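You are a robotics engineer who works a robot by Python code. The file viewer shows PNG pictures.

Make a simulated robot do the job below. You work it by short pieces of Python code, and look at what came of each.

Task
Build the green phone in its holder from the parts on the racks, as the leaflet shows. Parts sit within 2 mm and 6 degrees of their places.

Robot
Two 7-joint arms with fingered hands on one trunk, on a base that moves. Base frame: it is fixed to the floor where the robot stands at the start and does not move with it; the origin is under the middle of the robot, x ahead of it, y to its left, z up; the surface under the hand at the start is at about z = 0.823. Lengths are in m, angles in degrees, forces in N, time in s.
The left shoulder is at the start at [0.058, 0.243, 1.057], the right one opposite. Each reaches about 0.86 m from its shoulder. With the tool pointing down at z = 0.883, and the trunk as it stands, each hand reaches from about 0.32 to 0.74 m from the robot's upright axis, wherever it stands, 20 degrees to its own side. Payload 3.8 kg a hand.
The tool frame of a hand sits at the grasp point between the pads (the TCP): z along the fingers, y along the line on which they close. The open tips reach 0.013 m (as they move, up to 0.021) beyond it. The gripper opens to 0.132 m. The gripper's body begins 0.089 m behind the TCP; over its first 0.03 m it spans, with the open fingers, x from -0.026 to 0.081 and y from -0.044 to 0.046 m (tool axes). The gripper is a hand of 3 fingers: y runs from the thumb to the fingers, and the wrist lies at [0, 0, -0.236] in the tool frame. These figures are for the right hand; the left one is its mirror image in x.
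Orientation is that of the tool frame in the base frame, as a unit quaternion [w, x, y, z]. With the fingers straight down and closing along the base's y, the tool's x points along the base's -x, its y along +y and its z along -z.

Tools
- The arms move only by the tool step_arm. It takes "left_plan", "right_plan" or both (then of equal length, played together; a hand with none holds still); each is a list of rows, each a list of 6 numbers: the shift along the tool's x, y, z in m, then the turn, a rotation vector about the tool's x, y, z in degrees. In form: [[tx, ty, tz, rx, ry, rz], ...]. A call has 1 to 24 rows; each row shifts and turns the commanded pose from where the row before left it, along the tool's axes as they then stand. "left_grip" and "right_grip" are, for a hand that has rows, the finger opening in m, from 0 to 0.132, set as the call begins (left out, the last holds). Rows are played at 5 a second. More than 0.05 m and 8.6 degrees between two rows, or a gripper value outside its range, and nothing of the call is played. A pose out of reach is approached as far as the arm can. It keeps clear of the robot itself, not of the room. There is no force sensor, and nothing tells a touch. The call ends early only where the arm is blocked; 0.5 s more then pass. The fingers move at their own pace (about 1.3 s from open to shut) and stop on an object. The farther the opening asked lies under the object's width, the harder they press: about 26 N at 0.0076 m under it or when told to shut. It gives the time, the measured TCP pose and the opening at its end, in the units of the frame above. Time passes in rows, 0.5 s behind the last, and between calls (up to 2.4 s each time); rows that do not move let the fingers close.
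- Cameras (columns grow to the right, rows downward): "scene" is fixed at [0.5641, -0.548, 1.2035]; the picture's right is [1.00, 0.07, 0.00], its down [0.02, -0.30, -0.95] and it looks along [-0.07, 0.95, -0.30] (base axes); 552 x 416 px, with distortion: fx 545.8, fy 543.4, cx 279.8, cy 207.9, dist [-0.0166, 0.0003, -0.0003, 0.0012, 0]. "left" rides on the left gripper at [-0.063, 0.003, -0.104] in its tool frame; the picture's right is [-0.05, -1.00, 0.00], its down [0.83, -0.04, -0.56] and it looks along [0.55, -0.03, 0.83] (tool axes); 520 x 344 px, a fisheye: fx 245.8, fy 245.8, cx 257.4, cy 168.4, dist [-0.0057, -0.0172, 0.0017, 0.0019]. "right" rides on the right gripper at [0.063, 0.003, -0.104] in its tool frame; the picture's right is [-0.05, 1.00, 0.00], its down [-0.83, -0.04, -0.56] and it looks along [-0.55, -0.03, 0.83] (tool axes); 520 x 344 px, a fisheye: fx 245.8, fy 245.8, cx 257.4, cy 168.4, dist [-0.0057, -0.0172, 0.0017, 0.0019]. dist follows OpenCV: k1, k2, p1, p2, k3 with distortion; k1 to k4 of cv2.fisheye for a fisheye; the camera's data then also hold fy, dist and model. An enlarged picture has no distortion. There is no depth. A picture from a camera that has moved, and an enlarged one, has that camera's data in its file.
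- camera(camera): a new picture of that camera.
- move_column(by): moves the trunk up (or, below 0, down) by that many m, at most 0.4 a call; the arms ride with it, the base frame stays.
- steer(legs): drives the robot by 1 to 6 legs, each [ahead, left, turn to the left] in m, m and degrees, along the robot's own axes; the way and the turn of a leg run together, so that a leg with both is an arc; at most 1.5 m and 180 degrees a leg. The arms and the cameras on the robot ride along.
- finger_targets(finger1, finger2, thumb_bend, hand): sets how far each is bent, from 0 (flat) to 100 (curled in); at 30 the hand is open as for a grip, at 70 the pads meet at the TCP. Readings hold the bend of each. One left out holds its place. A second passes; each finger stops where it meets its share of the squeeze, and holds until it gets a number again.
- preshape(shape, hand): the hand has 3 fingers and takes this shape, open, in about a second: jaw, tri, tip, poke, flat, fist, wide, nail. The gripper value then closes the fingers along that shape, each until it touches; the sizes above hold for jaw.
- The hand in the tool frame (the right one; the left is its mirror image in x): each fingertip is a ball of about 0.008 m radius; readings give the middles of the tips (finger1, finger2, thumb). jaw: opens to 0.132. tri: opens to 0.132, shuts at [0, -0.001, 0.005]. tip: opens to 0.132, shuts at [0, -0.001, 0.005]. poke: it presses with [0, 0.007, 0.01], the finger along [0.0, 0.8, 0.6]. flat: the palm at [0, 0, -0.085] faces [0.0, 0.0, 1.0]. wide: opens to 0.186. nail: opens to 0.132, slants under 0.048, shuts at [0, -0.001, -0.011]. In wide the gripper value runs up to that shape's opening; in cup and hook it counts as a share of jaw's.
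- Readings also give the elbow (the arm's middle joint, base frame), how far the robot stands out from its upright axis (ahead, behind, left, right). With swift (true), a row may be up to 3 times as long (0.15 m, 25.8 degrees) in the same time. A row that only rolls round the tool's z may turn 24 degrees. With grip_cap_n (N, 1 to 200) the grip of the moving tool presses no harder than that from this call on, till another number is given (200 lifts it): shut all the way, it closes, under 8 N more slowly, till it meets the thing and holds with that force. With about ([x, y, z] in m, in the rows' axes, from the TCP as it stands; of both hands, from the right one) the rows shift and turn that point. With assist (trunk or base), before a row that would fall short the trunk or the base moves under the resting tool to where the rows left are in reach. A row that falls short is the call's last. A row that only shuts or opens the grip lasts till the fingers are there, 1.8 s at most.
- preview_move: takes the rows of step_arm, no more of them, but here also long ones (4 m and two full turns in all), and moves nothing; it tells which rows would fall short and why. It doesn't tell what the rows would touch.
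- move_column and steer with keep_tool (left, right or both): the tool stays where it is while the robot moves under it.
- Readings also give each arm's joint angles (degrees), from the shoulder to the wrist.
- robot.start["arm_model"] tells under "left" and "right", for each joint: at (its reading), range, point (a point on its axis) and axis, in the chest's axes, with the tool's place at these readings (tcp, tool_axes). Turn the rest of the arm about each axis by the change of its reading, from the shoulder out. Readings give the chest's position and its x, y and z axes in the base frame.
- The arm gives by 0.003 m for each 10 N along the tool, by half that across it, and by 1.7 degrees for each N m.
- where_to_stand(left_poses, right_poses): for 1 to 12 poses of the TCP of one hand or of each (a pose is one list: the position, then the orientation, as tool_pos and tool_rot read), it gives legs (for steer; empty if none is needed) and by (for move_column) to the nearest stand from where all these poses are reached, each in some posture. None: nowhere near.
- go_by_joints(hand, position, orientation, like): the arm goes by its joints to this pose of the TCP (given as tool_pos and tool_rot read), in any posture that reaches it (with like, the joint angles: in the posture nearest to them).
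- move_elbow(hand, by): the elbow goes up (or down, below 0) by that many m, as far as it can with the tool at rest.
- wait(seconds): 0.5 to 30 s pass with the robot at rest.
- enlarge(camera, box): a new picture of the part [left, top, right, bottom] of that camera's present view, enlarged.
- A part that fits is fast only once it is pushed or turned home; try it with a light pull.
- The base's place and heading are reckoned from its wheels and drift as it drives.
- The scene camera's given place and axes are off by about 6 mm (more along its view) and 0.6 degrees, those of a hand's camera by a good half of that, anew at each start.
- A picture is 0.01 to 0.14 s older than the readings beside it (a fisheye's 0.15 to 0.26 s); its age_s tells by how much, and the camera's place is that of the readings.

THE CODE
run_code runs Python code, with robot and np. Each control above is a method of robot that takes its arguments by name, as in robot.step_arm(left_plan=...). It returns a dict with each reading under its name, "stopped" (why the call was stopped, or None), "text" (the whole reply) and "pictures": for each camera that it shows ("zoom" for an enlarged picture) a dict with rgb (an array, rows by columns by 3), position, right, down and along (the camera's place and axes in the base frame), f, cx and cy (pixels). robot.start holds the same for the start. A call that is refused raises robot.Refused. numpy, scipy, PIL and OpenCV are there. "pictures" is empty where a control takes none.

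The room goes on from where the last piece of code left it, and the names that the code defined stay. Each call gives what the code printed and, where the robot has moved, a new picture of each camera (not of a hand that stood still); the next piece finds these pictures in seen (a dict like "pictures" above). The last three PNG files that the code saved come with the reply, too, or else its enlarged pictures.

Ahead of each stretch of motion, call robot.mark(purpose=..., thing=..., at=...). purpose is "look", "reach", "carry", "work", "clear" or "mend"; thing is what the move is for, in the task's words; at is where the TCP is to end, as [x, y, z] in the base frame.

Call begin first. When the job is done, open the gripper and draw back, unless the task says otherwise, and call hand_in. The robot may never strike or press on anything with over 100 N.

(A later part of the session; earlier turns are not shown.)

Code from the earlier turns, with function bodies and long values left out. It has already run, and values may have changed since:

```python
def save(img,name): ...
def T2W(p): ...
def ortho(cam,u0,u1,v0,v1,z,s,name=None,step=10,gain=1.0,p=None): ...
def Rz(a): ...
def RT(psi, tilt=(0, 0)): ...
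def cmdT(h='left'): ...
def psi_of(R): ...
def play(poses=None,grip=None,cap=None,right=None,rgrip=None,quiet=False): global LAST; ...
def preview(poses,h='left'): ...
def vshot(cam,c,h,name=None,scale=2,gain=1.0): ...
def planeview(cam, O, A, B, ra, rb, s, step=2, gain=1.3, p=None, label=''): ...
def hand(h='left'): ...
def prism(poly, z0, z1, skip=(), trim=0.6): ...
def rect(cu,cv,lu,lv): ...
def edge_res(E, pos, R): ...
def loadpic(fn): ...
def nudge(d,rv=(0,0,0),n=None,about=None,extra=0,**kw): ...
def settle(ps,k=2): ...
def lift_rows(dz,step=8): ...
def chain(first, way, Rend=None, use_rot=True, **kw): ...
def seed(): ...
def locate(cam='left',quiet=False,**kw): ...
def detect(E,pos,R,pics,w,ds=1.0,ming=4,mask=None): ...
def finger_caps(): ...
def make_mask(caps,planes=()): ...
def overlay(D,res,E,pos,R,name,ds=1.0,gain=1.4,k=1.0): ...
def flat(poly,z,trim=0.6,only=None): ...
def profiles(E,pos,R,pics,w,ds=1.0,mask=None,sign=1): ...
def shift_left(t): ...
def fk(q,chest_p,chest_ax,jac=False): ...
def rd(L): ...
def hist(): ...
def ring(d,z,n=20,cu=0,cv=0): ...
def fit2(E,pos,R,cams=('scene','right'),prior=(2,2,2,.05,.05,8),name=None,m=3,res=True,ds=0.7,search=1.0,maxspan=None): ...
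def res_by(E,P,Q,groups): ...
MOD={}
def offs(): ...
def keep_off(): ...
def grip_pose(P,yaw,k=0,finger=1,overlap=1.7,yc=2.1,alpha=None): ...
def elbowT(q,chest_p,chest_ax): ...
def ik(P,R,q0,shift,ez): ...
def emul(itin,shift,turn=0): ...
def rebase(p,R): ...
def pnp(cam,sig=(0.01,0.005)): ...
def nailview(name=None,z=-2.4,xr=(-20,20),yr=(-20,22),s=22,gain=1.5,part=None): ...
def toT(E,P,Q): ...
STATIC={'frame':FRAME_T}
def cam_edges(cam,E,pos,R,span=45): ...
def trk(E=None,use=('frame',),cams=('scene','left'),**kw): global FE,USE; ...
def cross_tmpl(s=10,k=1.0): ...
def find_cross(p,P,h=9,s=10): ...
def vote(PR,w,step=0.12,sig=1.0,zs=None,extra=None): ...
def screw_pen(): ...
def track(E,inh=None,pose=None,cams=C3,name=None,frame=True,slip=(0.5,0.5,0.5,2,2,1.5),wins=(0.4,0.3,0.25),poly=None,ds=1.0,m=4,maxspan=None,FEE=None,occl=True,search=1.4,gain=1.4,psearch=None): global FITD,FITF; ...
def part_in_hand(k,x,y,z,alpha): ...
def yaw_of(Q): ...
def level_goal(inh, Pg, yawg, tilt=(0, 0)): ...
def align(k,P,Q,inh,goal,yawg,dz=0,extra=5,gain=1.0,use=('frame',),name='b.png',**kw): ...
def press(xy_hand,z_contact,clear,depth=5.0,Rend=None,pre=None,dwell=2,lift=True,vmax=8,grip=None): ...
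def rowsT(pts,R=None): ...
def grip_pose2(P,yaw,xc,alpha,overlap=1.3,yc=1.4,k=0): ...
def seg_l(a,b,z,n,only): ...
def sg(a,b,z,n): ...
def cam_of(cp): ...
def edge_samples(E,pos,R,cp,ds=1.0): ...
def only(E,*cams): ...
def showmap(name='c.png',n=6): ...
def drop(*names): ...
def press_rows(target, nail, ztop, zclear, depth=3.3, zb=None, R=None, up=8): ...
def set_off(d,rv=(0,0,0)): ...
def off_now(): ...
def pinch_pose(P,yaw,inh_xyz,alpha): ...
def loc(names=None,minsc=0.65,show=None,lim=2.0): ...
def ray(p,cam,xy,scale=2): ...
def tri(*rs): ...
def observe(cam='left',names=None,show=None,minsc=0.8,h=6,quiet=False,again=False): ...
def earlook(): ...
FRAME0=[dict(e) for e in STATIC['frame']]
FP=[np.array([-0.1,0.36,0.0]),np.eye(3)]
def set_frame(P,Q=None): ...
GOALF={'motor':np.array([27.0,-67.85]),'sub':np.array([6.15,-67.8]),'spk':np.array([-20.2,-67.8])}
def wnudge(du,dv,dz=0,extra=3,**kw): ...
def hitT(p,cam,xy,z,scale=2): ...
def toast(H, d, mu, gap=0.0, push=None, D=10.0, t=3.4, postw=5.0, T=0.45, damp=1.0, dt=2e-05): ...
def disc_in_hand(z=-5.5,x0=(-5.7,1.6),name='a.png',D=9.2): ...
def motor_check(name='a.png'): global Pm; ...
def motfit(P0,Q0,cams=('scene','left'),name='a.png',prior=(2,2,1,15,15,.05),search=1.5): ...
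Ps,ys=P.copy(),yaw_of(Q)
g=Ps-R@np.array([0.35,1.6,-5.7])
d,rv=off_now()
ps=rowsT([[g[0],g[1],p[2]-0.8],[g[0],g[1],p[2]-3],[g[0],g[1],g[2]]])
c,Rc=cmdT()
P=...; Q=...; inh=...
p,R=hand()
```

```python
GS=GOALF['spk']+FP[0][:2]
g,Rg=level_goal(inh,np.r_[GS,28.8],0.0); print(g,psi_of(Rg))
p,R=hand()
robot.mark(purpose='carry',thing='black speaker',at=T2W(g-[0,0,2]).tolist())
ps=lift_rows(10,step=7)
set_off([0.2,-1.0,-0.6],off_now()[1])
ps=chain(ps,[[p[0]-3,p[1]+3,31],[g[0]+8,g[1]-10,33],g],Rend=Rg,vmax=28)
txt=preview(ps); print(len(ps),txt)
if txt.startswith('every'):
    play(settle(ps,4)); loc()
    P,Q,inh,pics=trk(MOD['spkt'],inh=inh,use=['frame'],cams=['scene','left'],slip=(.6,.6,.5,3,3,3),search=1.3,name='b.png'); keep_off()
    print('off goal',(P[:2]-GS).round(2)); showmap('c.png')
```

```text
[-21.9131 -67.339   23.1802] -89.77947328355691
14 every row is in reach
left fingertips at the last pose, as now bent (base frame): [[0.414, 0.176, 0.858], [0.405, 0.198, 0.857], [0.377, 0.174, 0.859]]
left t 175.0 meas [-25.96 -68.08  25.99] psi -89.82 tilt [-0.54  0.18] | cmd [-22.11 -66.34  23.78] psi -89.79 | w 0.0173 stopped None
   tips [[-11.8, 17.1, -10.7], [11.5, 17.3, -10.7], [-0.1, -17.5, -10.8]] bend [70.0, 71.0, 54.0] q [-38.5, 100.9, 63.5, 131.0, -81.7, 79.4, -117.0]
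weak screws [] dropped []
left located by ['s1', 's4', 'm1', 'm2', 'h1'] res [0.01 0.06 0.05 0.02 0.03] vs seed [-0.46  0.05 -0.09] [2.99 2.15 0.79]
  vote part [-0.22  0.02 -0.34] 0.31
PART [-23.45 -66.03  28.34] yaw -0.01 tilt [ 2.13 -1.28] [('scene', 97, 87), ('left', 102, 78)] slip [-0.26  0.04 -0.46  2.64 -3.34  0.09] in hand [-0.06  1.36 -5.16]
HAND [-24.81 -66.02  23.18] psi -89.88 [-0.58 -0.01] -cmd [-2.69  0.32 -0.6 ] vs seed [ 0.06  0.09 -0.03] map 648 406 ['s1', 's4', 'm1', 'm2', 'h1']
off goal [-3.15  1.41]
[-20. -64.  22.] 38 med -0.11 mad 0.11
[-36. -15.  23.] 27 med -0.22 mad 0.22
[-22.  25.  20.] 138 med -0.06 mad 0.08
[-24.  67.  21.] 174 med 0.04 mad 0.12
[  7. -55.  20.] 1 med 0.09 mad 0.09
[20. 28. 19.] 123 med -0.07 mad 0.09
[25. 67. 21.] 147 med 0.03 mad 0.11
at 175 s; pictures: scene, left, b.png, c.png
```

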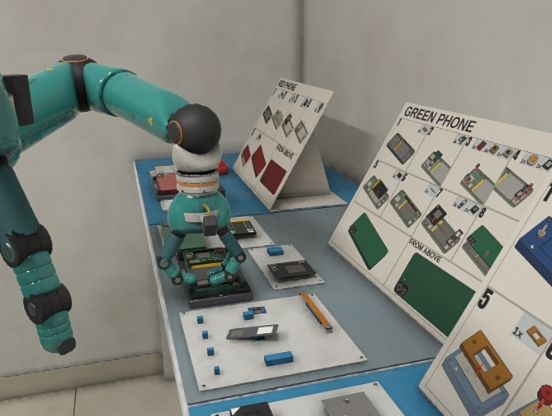

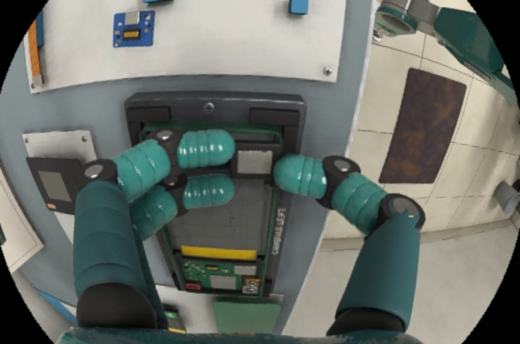

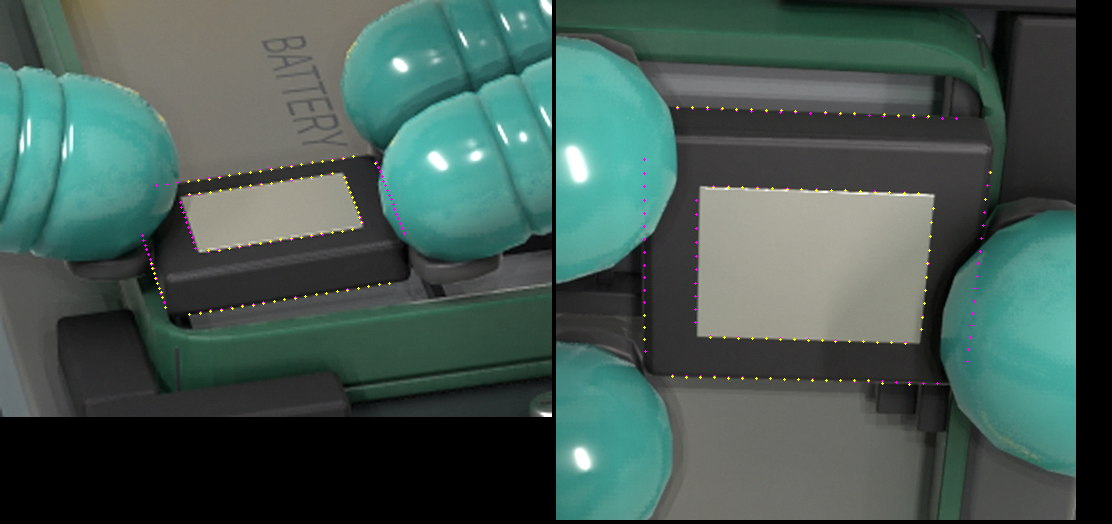

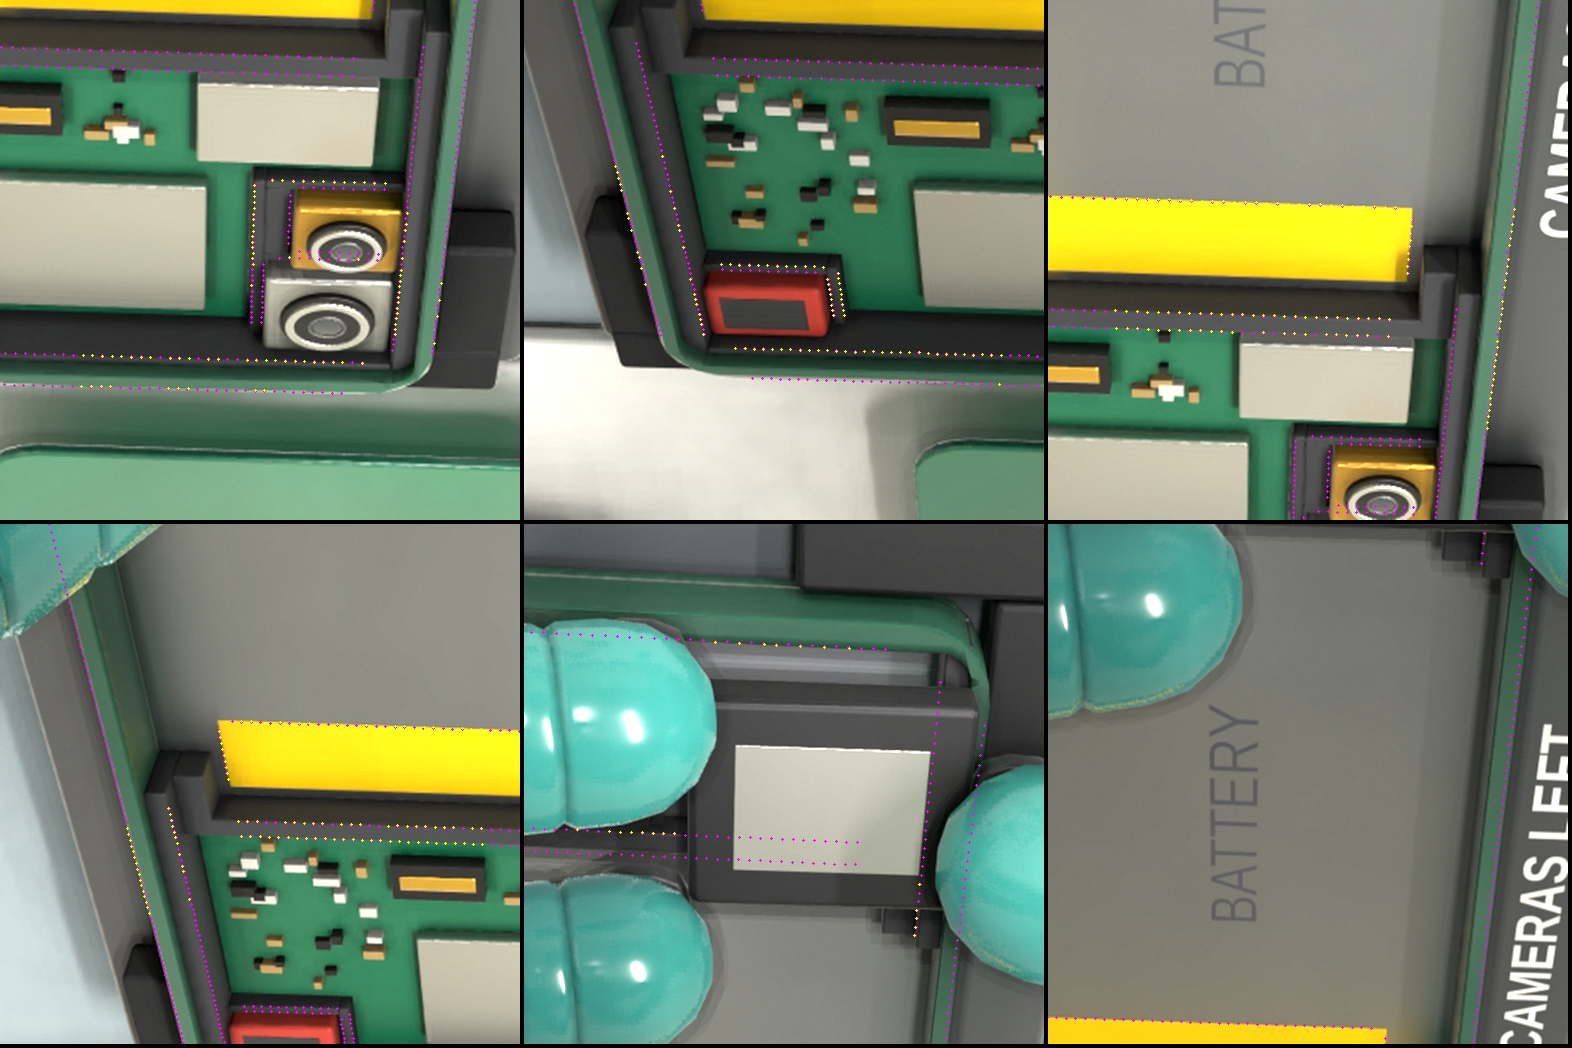

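```python
loc()
Pf,Qf,_,_=track(FRAME0,pose=(FP[0].copy(),FP[1].copy()),cams=['left'],frame=False,maxspan=45,slip=(1,1,.01,.01,.01,.5),search=0)
Pf2,Qf2,_,_=track(FRAME0,pose=(FP[0].copy(),FP[1].copy()),cams=['scene'],frame=False,maxspan=45,slip=(1,1,.01,.01,.01,.5),search=0)
ortho('left',-42,0,-90,-50,21.5,22,'a.png',step=2,gain=1.8);
```

```text
weak screws [] dropped []
left located by ['s1', 's4', 'm1', 'm2', 'h1'] res [0.01 0.03 0.01 0.03 0.01] vs seed [-0.02  0.03  0.02] [ 0.13 -0.03  0.03]
PART [-0.26 -0.13  0.01] yaw -0.07 tilt [-0.01 -0.01] [('left', 44, 31), ('left', 42, 42), ('left', 140, 129), ('left', 161, 118), ('left', 4, 1), ('left', 126, 113), ('left', 140, 123)] slip [-0.16 -0.49  0.01 -0.01 -0.01 -0.07] in hand [66.09 24.69 22.24]
HAND [-24.85 -66.02  22.97] psi -89.89 [-0.65 -0.07] -cmd [-2.74  0.32 -0.81] vs seed [ 0.01  0.05 -0.14] map 0 0 ['s1', 's4', 'm1', 'm2', 'h1']
PART [-0.25  0.16 -0.  ] yaw -0.12 tilt [-0.   -0.01] [('scene', 65, 38), ('scene', 19, 16), ('scene', 137, 136), ('scene', 194, 165), ('scene', 69, 42), ('scene', 4, 4), ('scene', 63, 54), ('scene', 89, 57)] slip [-0.15 -0.2  -0.   -0.   -0.01 -0.12] in hand [66.41 24.74 22.44]
HAND [-24.87 -66.06  23.1 ] psi -89.88 [-0.6  -0.05] -cmd [-2.76  0.28 -0.68] vs seed [-0.    0.   -0.01] map 0 0 ['s1', 's4', 'm1', 'm2', 'h1']
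at 175 s; pictures: a.png
```

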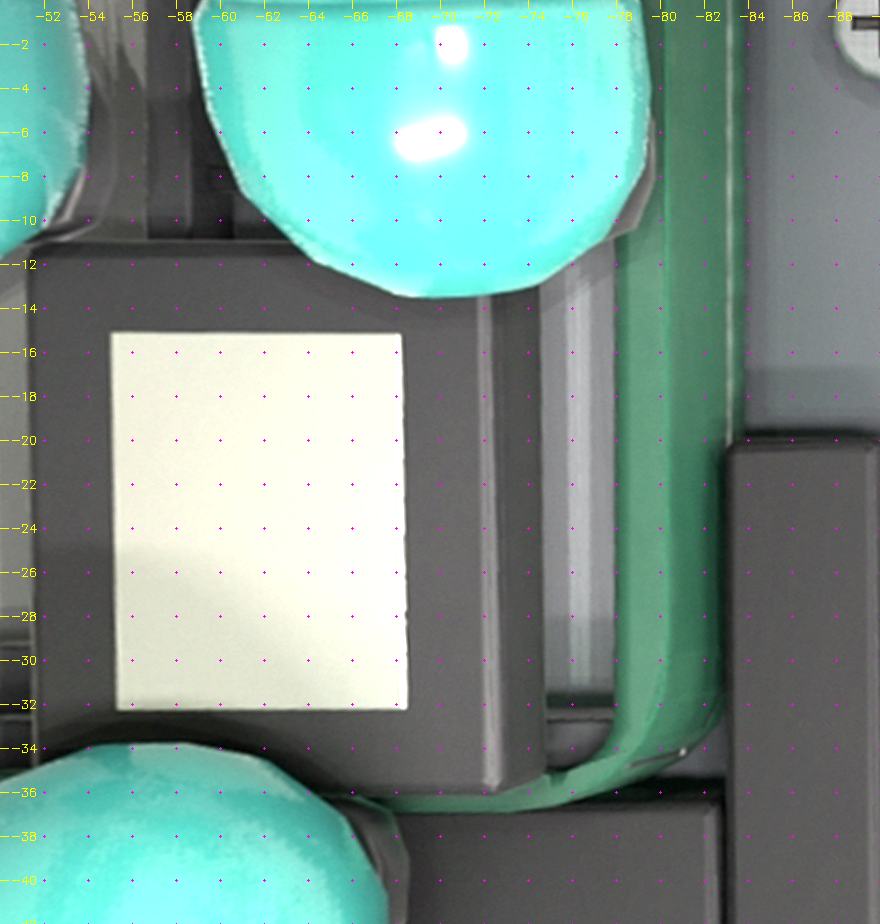

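```python
set_frame([-0.25,0.05],Rz(-0.1))
def F2T(xy): return (FP[0]+FP[1]@np.r_[xy,0])[:2]
STATIC['motor']=toT(ring(6.75,0.0),np.array([26.7,-67.8,19.9]),np.eye(3))
GS=F2T(GOALF['spk']); print(GS)
P,Q,inh,pics=trk(MOD['spkt'],inh=inh,use=['frame'],cams=['scene','left'],slip=(.3,.3,.3,2,2,2),search=0.8); keep_off()
goal=GS+[-0.25,0]
d=np.r_[goal-P[:2],21.4-hand()[0][2]]; print(d)
c,Rc=cmdT()
play(settle([(c+d*[0.7,0.7,0.1],Rc),(c+d,Rc)],4),quiet=True); loc()
P,Q,inh,pics=trk(MOD['spkt'],inh=inh,use=['frame'],cams=['scene','left'],slip=(.4,.4,.4,3,3,3),search=1.2,name='b.png'); keep_off()
print('off goal',(P[:2]-GS).round(2))
```

```text
[-20.5683 -67.7146]
  vote part [ 0.04 -0.08  0.16] 0.57
PART [-23.47 -66.1   28.36] yaw 0.03 tilt [ 2.11 -1.27] [('scene', 97, 87), ('left', 102, 81)] slip [ 0.02 -0.07  0.13  0.04  0.05  0.05] in hand [-0.13  1.38 -5.29]
HAND [-24.84 -66.02  23.07] psi -89.89 [-0.63 -0.04] -cmd [-2.73  0.31 -0.71] vs seed [ 0.03  0.04 -0.04] map 648 563 ['s1', 's4', 'm1', 'm2', 'h1']
[ 2.6519 -1.6171 -1.6703]
weak screws [] dropped []
left located by ['s1', 's4', 'm1', 'm2', 'h1'] res [0.   0.02 0.01 0.02 0.01] vs seed [0.03 0.01 0.04] [-0.69 -0.61  0.2 ]
  vote part [-0.12 -0.12  0.12] 0.5
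PART [-20.18 -68.15  26.35] yaw 0.13 tilt [ 1.89 -0.87] [('scene', 93, 82), ('left', 92, 79)] slip [-0.1  -0.16  0.17 -0.27  0.44  0.07] in hand [-0.29  1.28 -5.46]
HAND [-21.45 -67.92  20.88] psi -89.87 [-0.59 -0.08] -cmd [-1.99  0.04 -1.23] vs seed [ 0.01  0.03 -0.04] map 708 624 ['s1', 's4', 'm1', 'm2', 'h1']
off goal [ 0.39 -0.44]
at 176 s; pictures: scene, left, b.png
```

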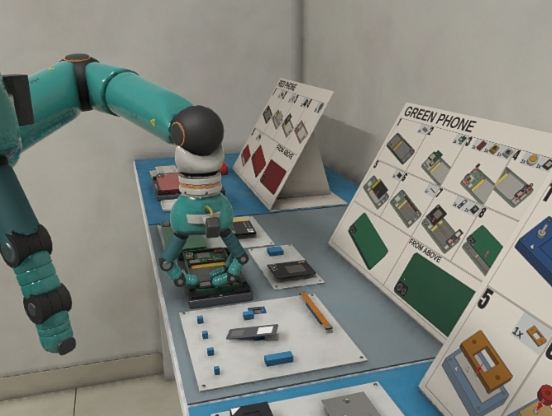

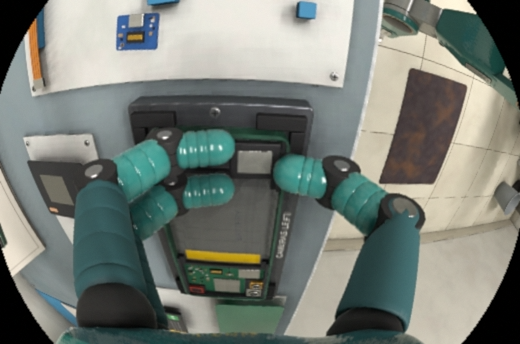

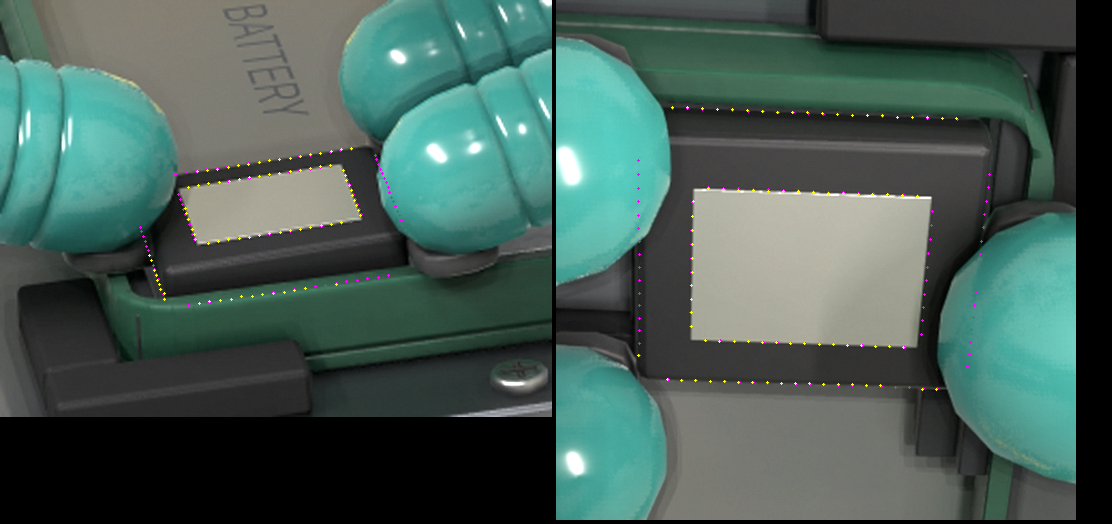

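```python
nudge([-0.6,0.45,0.15],n=1,extra=4,quiet=True); loc()
P,Q,inh,pics=trk(MOD['spkt'],inh=inh,use=['frame'],cams=['scene','left'],slip=(.4,.4,.4,3,3,3),search=1.0,name='b.png'); keep_off()
print('off goal',(P[:2]-GS).round(2))
```

```text
weak screws [] dropped []
left located by ['s1', 's4', 'm1', 'm2', 'h1'] res [0.   0.02 0.02 0.03 0.01] vs seed [ 0.01 -0.02  0.01] [-0.16  0.08  0.22]
  vote part [-0.04 -0.04  0.08] 0.5
PART [-20.57 -67.44  26.31] yaw -0.05 tilt [ 1.66 -1.29] [('scene', 79, 75), ('left', 101, 84)] slip [ 0.08  0.01 -0.04 -0.2  -0.43 -0.19] in hand [-0.29  1.36 -5.42]
HAND [-21.93 -67.21  20.88] psi -89.87 [-0.62 -0.07] -cmd [-1.87  0.3  -1.38] vs seed [ 0.01  0.05 -0.01] map 683 596 ['s1', 's4', 'm1', 'm2', 'h1']
off goal [-0.    0.28]
at 177 s; pictures: scene, b.png
```

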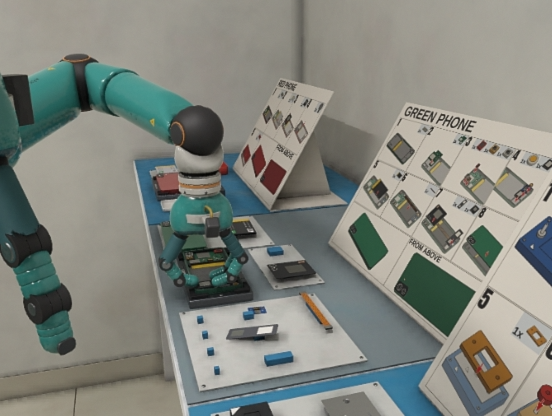

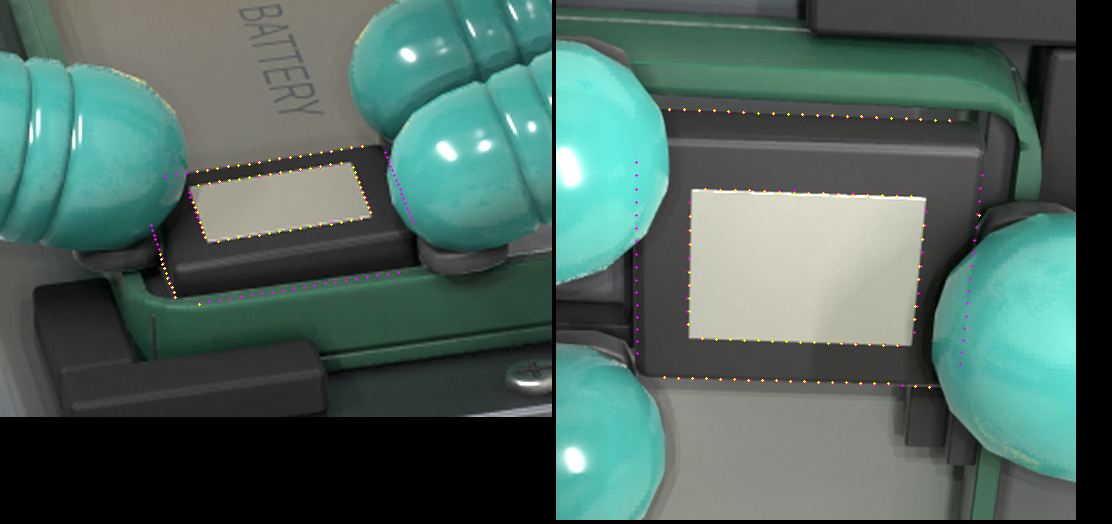

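```python
c,Rc=cmdT()
play([(c,Rc)]*2,grip=24,cap=200); loc()
P,Q,_,pics=trk(flat(rect(0,0,16.2,12.1),0.12,trim=0.6),pose=(np.r_[GS,20.7],np.eye(3)),use=['frame'],cams=['scene','left'],slip=(1,1,1,6,6,4),search=1.5,name='b.png'); keep_off()
print('off goal',(P[:2]-GS).round(2))
vshot('left',[-20,-67.5,19],17,'a.png',gain=1.5);
```

```text
left t 178.6 meas [-22.6  -69.35  22.49] psi -89.91 tilt [-0.54  0.18] | cmd [-20.06 -67.51  22.26] psi -89.79 | w 0.0221 stopped None
   tips [[-12.0, 19.7, -11.7], [12.3, 19.6, -11.5], [0.1, -21.5, -12.1]] bend [68.0, 69.0, 52.0] q [-38.5, 101.5, 62.9, 130.5, -81.8, 78.8, -117.1]
weak screws [] dropped []
left located by ['s1', 's4', 'm1', 'm2', 'h1'] res [0.   0.02 0.01 0.02 0.01] vs seed [ 0.02  0.01 -0.  ] [ 0.03 -0.11 -0.05]
  vote part [0.06 0.18 0.3 ] 0.67
PART [-20.61 -67.47  20.99] yaw 0.32 tilt [0.18 0.61] [('scene', 50, 50), ('left', 50, 42)] slip [-0.04  0.24  0.29  0.18  0.6   0.32] in hand [-0.22  1.32 -0.08]
HAND [-21.93 -67.26  20.91] psi -89.88 [-0.62 -0.06] -cmd [-1.87  0.25 -1.35] vs seed [0.01 0.04 0.02] map 746 617 ['s1', 's4', 'm1', 'm2', 'h1']
off goal [-0.04  0.24]
at 179 s; pictures: scene, left, b.png, a.png
```

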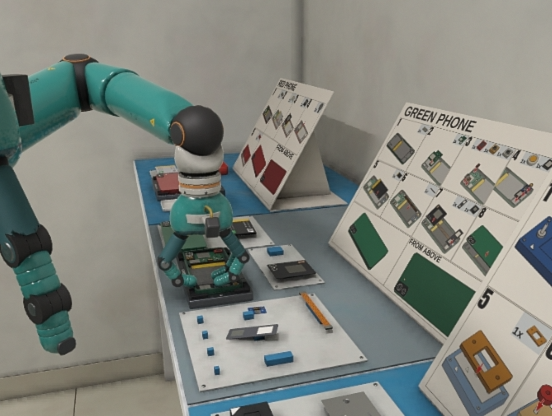

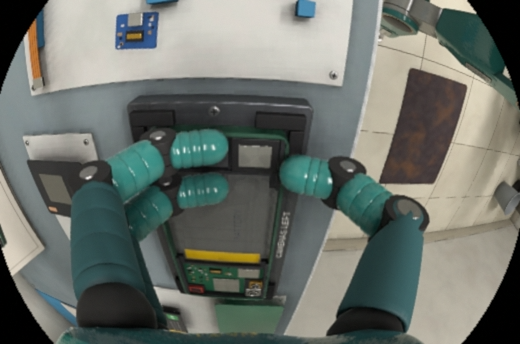

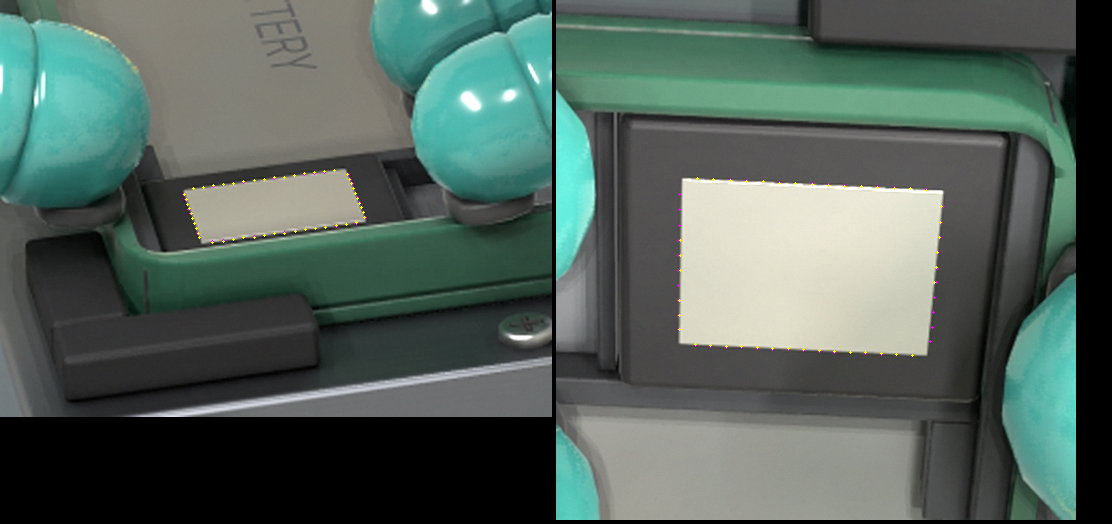

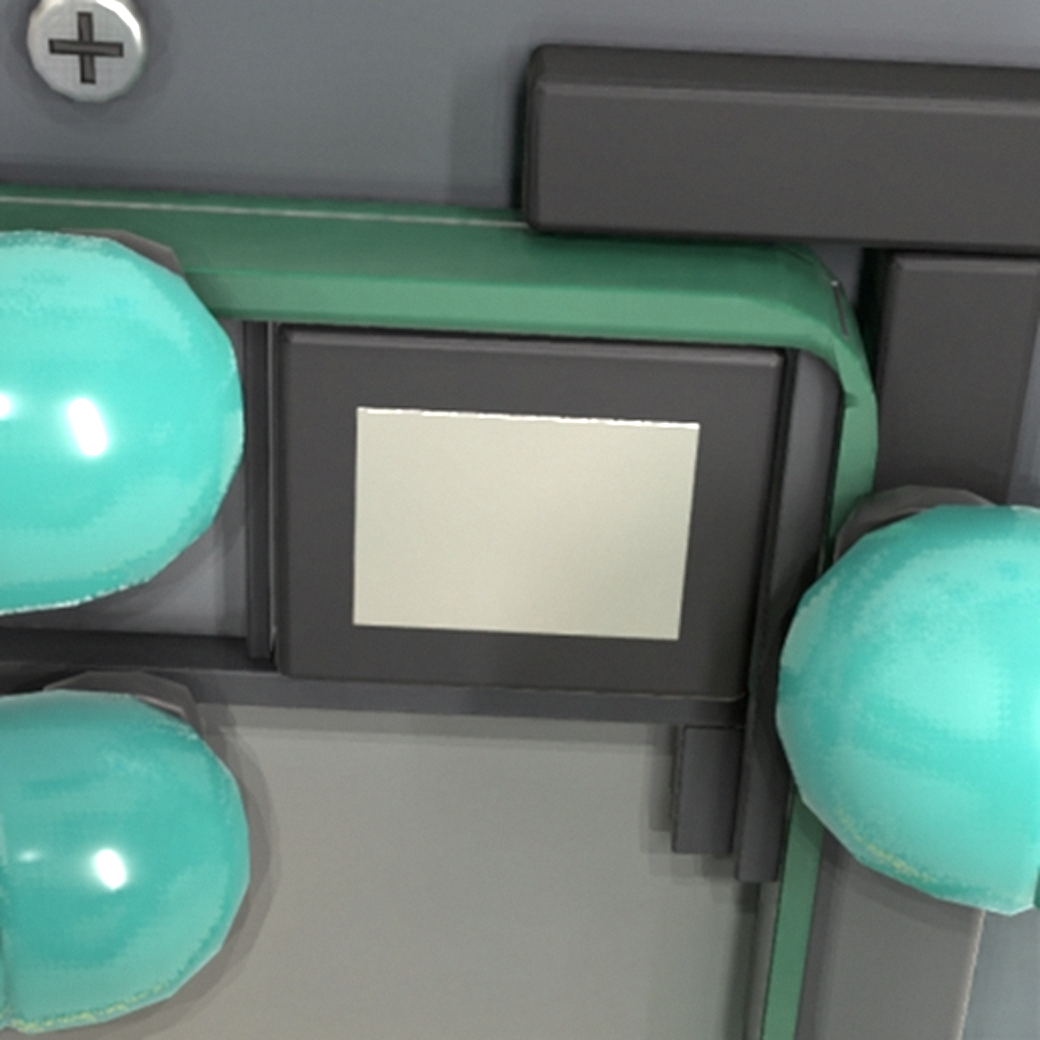

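```python
STATIC['spk']=toT(flat(rect(0,0,16.2,12.1),0.12,trim=0.6),P,Rz(yaw_of(Q)))
p,R=hand(); ex,ey,ez=R.T
im1=planeview('scene',p+ex*(-16.3),ey,ez,(12,28),(-8,1),45,step=1,gain=1.7,label='f1, plane x=-16.3')
im2=planeview('scene',p+ex*(-4.3),ey,ez,(-25,-9),(-8,1),45,step=1,gain=1.7,label='thumb, plane x=-4.3')
save(np.vstack([im1,im2]),'a.png')
MOD['sub']=prism(rect(0,0,25.0,19.6),-0.85,0,trim=1.8)
Pb,Qb,pics=fit2(MOD['sub'],[44.3,-129.9,3.75],Rz(-5),cams=('scene','left'),prior=(2,2,0.3,.05,.05,3),search=1.0,name='b.png')
edge_res(MOD['sub'],Pb,Qb)
im=planeview('left',Pb+[0,0,0],Qb[:,1]*-1,Qb[:,0]*-1,(-13,13),(-15,15),26,step=2,gain=1.1,label='right=-v down=-u'); save(im,'c.png')
```

```text
fit [  44.28 -129.9     3.51] yaw -5.12 tilt [ 0.09 -0.06] [('scene', 83, 80), ('left', 79, 64)]
0 [12.5 -8. ] [12.5  8. ] {'scene': (0.01, 22), 'left': (0.05, 22)}
1 [10.7  9.8] [-10.7   9.8] {'scene': (0.07, 28), 'left': (-0.01, 30)}
2 [-12.5   8. ] [-12.5  -8. ] {'scene': (0.0, 9), 'left': (0.11, 22)}
3 [-10.7  -9.8] [10.7 -9.8] {'scene': (0.18, 24), 'left': (-0.08, 5)}
at 179 s; pictures: a.png, b.png, c.png
```

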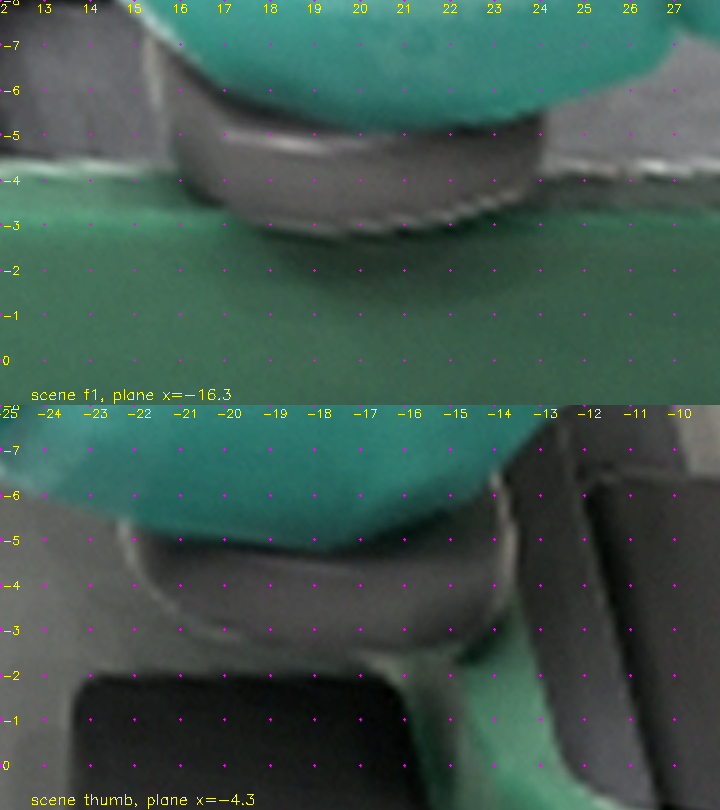

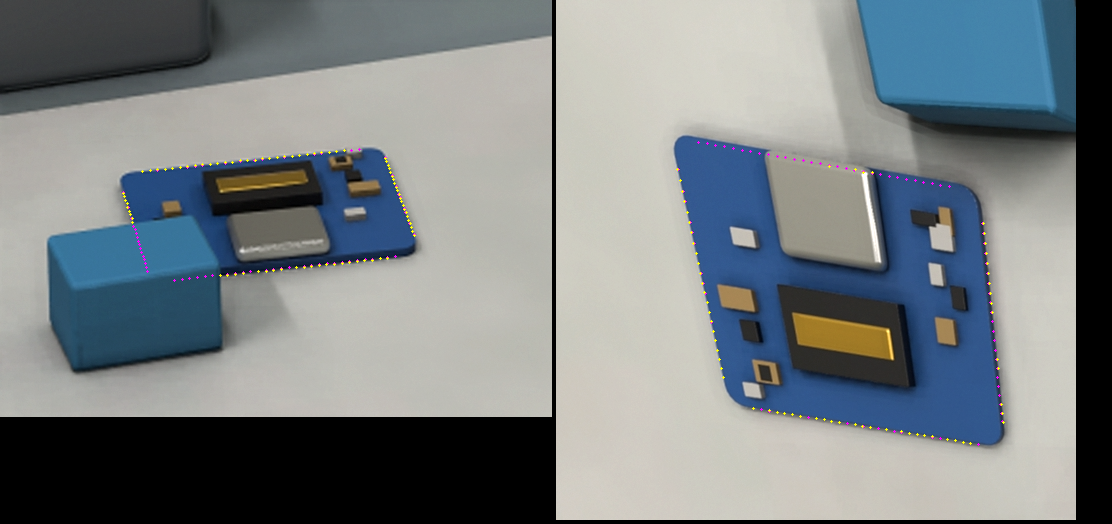

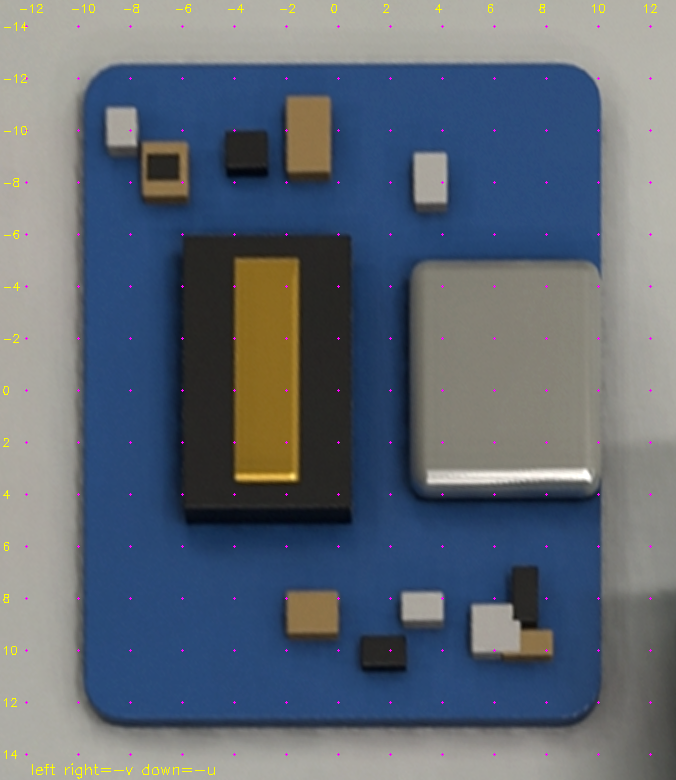

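```python
rows,g=press_rows([-20.0,-67.2],(-11.6,19.5),20.85,22.0,depth=2.9,zb=-2.8,up=0)
robot.mark(purpose='work',thing='black speaker',at=T2W([g[0],g[1],18.0]).tolist())
print(g,len(rows)); txt=preview(rows); print(txt)
play(rows); loc()
print(hand()[0],hand()[0]-cmdT()[0])
vshot('scene',[-20,-67.5,22],22,'a.png',gain=1.3);
```

```text
[-39.5247 -55.6425  -0.1446] 13
every row is in reach
left fingertips at the last pose, as now bent (base frame): [[0.399, 0.181, 0.85], [0.39, 0.203, 0.85], [0.356, 0.177, 0.851]]
left t 181.6 meas [-40.   -57.97  18.49] psi -89.75 tilt [-0.67 -0.04] | cmd [-37.66 -55.89  16.5 ] psi -89.79 | w 0.0235 stopped None
   tips [[-12.6, 19.7, -10.8], [12.3, 19.6, -11.5], [0.0, -20.8, -10.6]] bend [69.0, 69.0, 52.0] q [-43.8, 97.6, 67.9, 134.0, -82.9, 79.0, -117.3]
weak screws [] dropped []
left located by ['s1', 'm1', 'h1'] res [0.   0.01 0.01] vs seed [-0.01  0.07  0.07] [ 0.24 -0.17 -1.65]
[-39.5549 -56.7117  16.4308] [-1.8982 -0.8201 -0.0721]
at 182 s; pictures: scene, left, a.png
```

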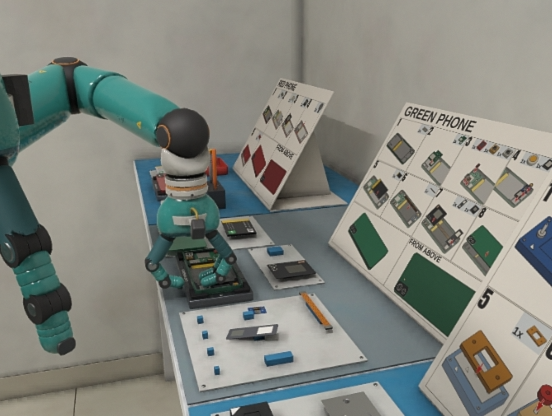

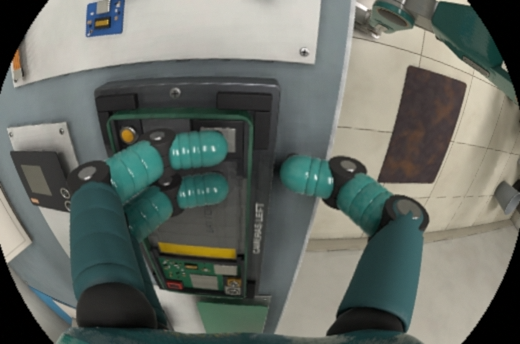

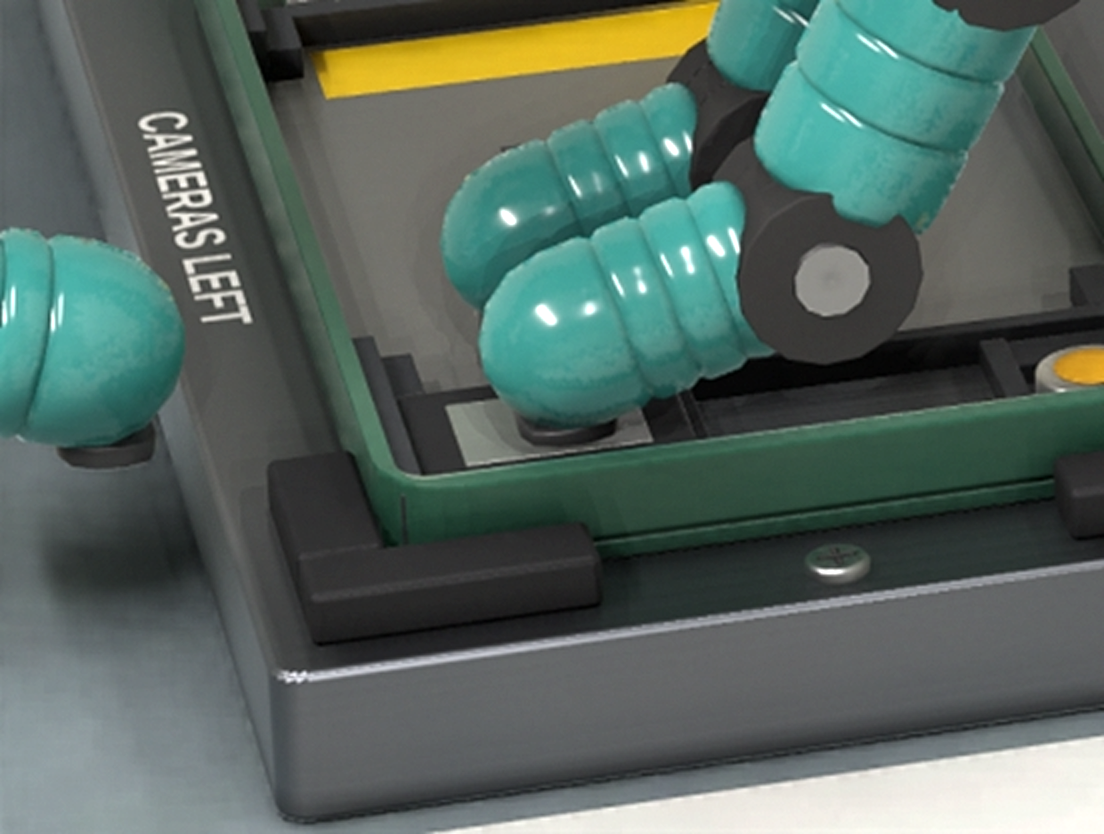

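```python
Pb=np.array([44.28,-129.9,3.65]); yb=-5.12
Rg=RT(-90+yb); g=Pb-Rg@np.array([0.2,1.5,0]); g[2]=3.8
p,R=hand(); c,Rc=cmdT()
robot.mark(purpose='reach',thing='blue sub-board',at=T2W([g[0],g[1],0.2]).tolist())
d,rv=off_now(); print(d,rv); set_off([-2.2,-0.3,0.0],[-0.3,-0.05,rv[2]])
ps=chain([(c+[0,0,3.5],Rc),(c+[0,0,10],Rc)],[[p[0]+3,p[1]-3,31],[g[0]-4,g[1]+1,29],[g[0],g[1],16],g],Rend=Rg,vmax=24)
txt=preview(ps); print(len(ps),txt)
if txt.startswith('every'):
    play(settle(ps,3)); loc()
    _=trk(use=['frame','lpost'],cams=['left'],search=1.0,occl=True); keep_off()
    P,Q,pics=fit2(MOD['sub'],Pb,Rz(yb),cams=('scene','left'),prior=(2,2,0.1,.05,.05,3),search=1.0)
    p,R=hand(); print('in hand',(R.T@(P-p)).round(2),'yaw rel',yaw_of(Q)-psi_of(R)-90)
    nailview('a.png',z=float((R.T@(P-p))[2]),xr=(-20,20),yr=(-20,24),s=22,part=(P,Q,rect(0,0,25.1,19.7)),gain=1.1)
    vshot('scene',Pb,26,'b.png',gain=1.3);
```

```text
[-1.9  -0.82 -0.07] [-0.59 -0.2  -0.07]
9 every row is in reach
left fingertips at the last pose, as now bent (base frame): [[0.5, 0.139, 0.839], [0.495, 0.162, 0.838], [0.459, 0.139, 0.838]]
left t 184.1 meas [  42.1  -132.7     3.49] psi -95.00 tilt [-0.32  0.07] | cmd [  44.97 -129.67    3.8 ] psi -95.05 | w 0.0237 stopped None
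   tips [[-11.9, 20.2, -11.5], [12.3, 19.6, -11.5], [0.0, -20.8, -10.6]] bend [68.0, 69.0, 52.0] q [-43.3, 120.5, 63.0, 116.4, -78.1, 69.9, -120.6]
weak screws [('h1', [-0.09, -0.03])] dropped []
left located by ['s1', 'm1', 'h1'] res [0.01 0.01 0.01] vs seed [-0.06 -0.12  0.14] [ 0.76 -0.91  1.56]

HAND [  41.7  -129.96    1.89] psi -94.98 [-0.05 -0.02] -cmd [-3.27 -0.29 -1.91] vs seed [-0.07 -0.01 -0.04] map 294 273 ['s1', 'm1', 'h1']
fit [  44.07 -130.57    3.89] yaw -5.28 tilt [ 0.13 -0.  ] [('scene', 84, 74), ('left', 104, 84)]
in hand [-0.4   2.41 -2.  ] yaw rel -0.299842001965132
at 184 s; pictures: scene, left, a.png, b.png
```

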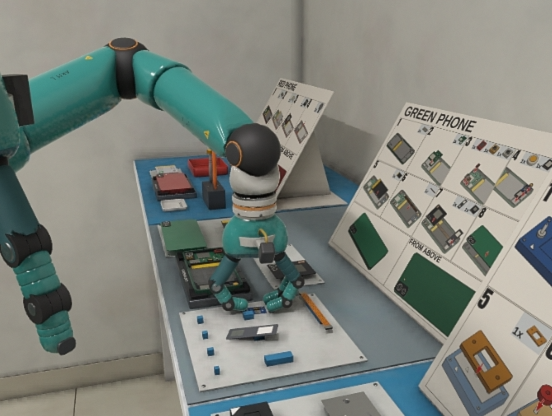

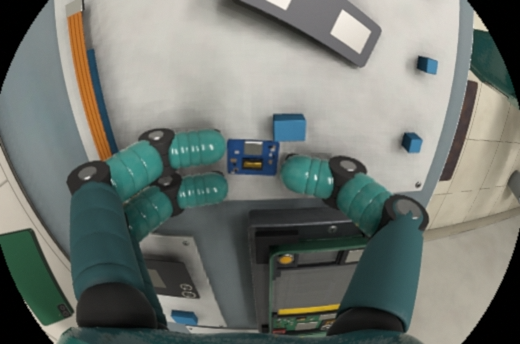

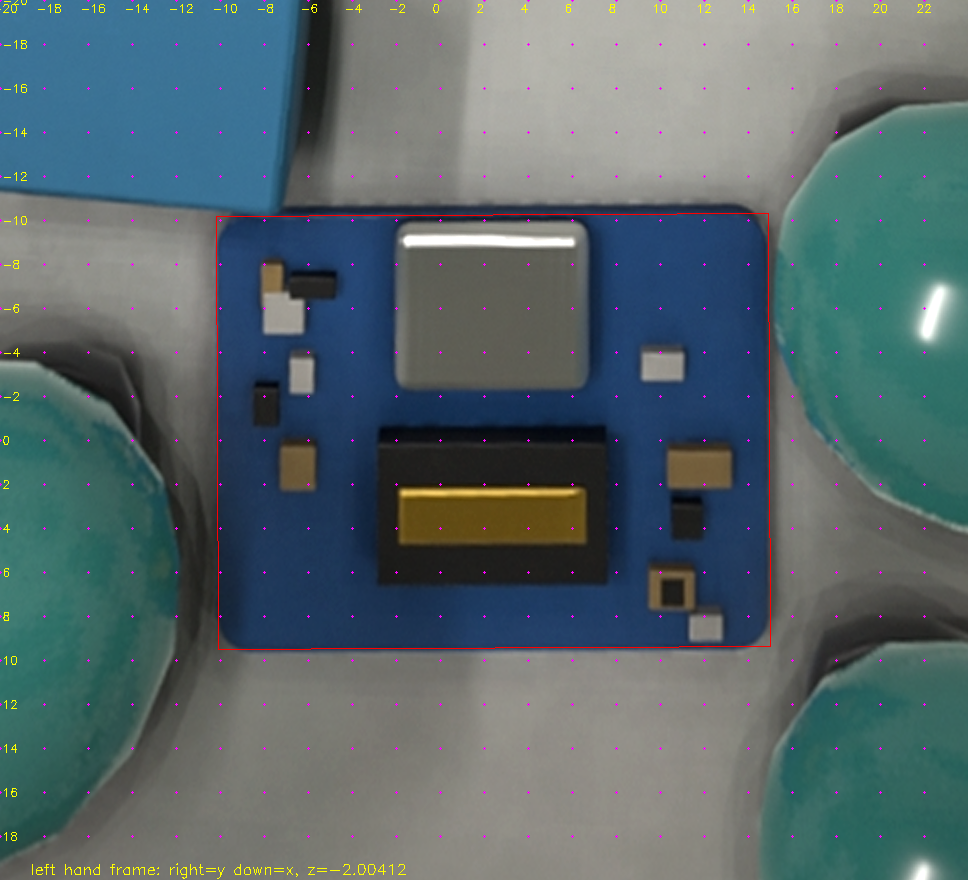

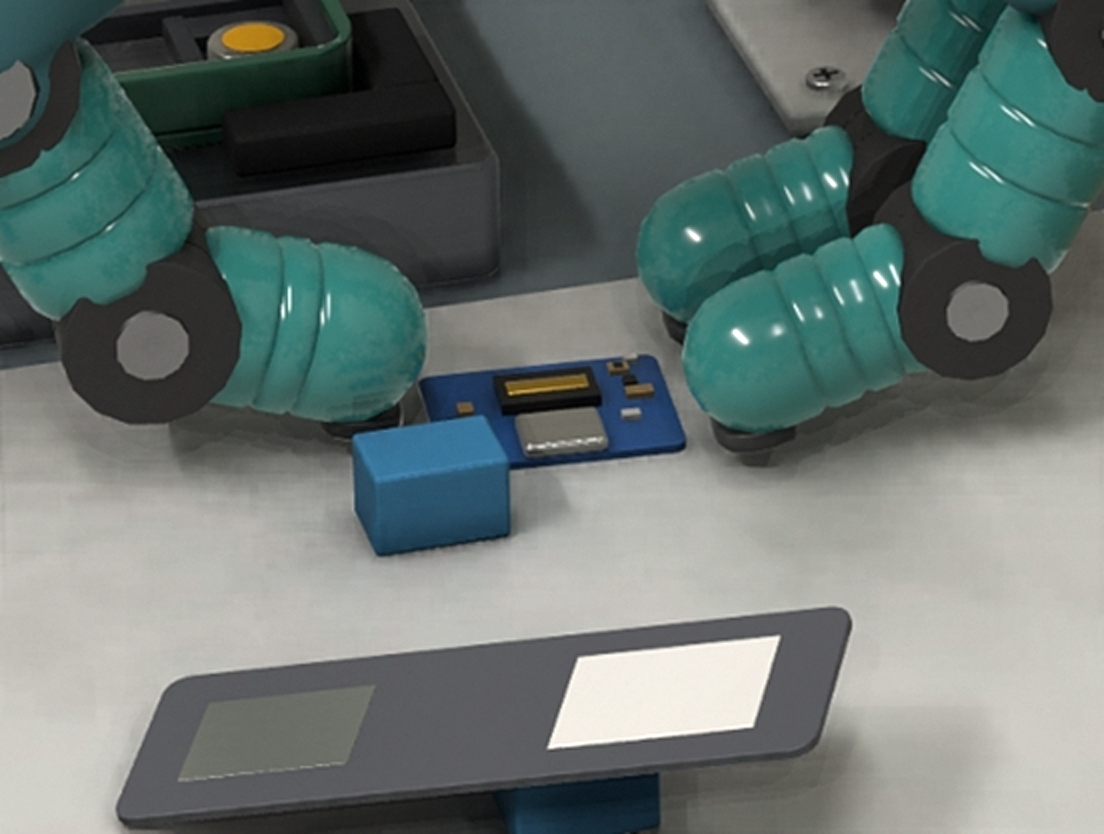

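```python
Pb=np.array([44.15,-130.3,3.72]); yb=-5.2
c,Rc=cmdT()
play(settle([(c+[0.6,-0.6,-0.6],Rc),(c+[0.6,-0.6,-2.5],Rc)],3)); loc()
_=trk(use=['frame','lpost'],cams=['left'],search=1.0,occl=True)
P,Q,pics=fit2(MOD['sub'],Pb,Rz(yb),cams=('scene','left'),prior=(2,2,0.03,.05,.05,3),search=1.0)
p,R=hand(); print('in hand',(R.T@(P-p)).round(2),'yaw rel',yaw_of(Q)-psi_of(R)-90)
nailview('a.png',z=float((R.T@(P-p))[2]),xr=(-20,20),yr=(-20,24),s=22,part=(P,Q,rect(0,0,25.1,19.7)),gain=1.3)
ex,ey,ez=R.T
im1=planeview('scene',p+ex*(-16.3),ey,ez,(12,28),(-8,1),45,step=1,gain=1.7,label='f1, plane x=-16.3')
im2=planeview('scene',p+ex*(-4.3),ey,ez,(-25,-9),(-8,1),45,step=1,gain=1.7,label='thumb, plane x=-4.3')
save(np.vstack([im1,im2]),'b.png')
```

```text
left t 185.2 meas [  42.71 -131.64    2.79] psi -95.00 tilt [-0.32  0.07] | cmd [  45.57 -130.27    1.3 ] psi -95.05 | w 0.0237 stopped None
   tips [[-11.9, 20.2, -11.5], [12.3, 19.6, -11.5], [0.0, -20.8, -10.6]] bend [68.0, 69.0, 52.0] q [-43.5, 120.8, 62.8, 116.1, -78.2, 69.6, -120.6]
weak screws [('h1', [-0.07, -0.03])] dropped []
left located by ['s1', 'm1', 'h1'] res [0.01 0.   0.01] vs seed [ 0.02 -0.03  0.04] [-0.75  0.63 -0.37]

HAND [  42.92 -130.23   -0.11] psi -94.98 [ 0.14 -0.03] -cmd [-2.65  0.04 -1.41] vs seed [-0.09 -0.02 -0.17] map 334 297 ['s1', 'm1', 'h1']
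fit [  44.06 -130.71    3.95] yaw -5.16 tilt [ 0.16 -0.  ] [('scene', 82, 77), ('left', 99, 96)]
in hand [-0.38  1.18 -4.06] yaw rel -0.17392785865662574
at 185 s; pictures: scene, a.png, b.png
```

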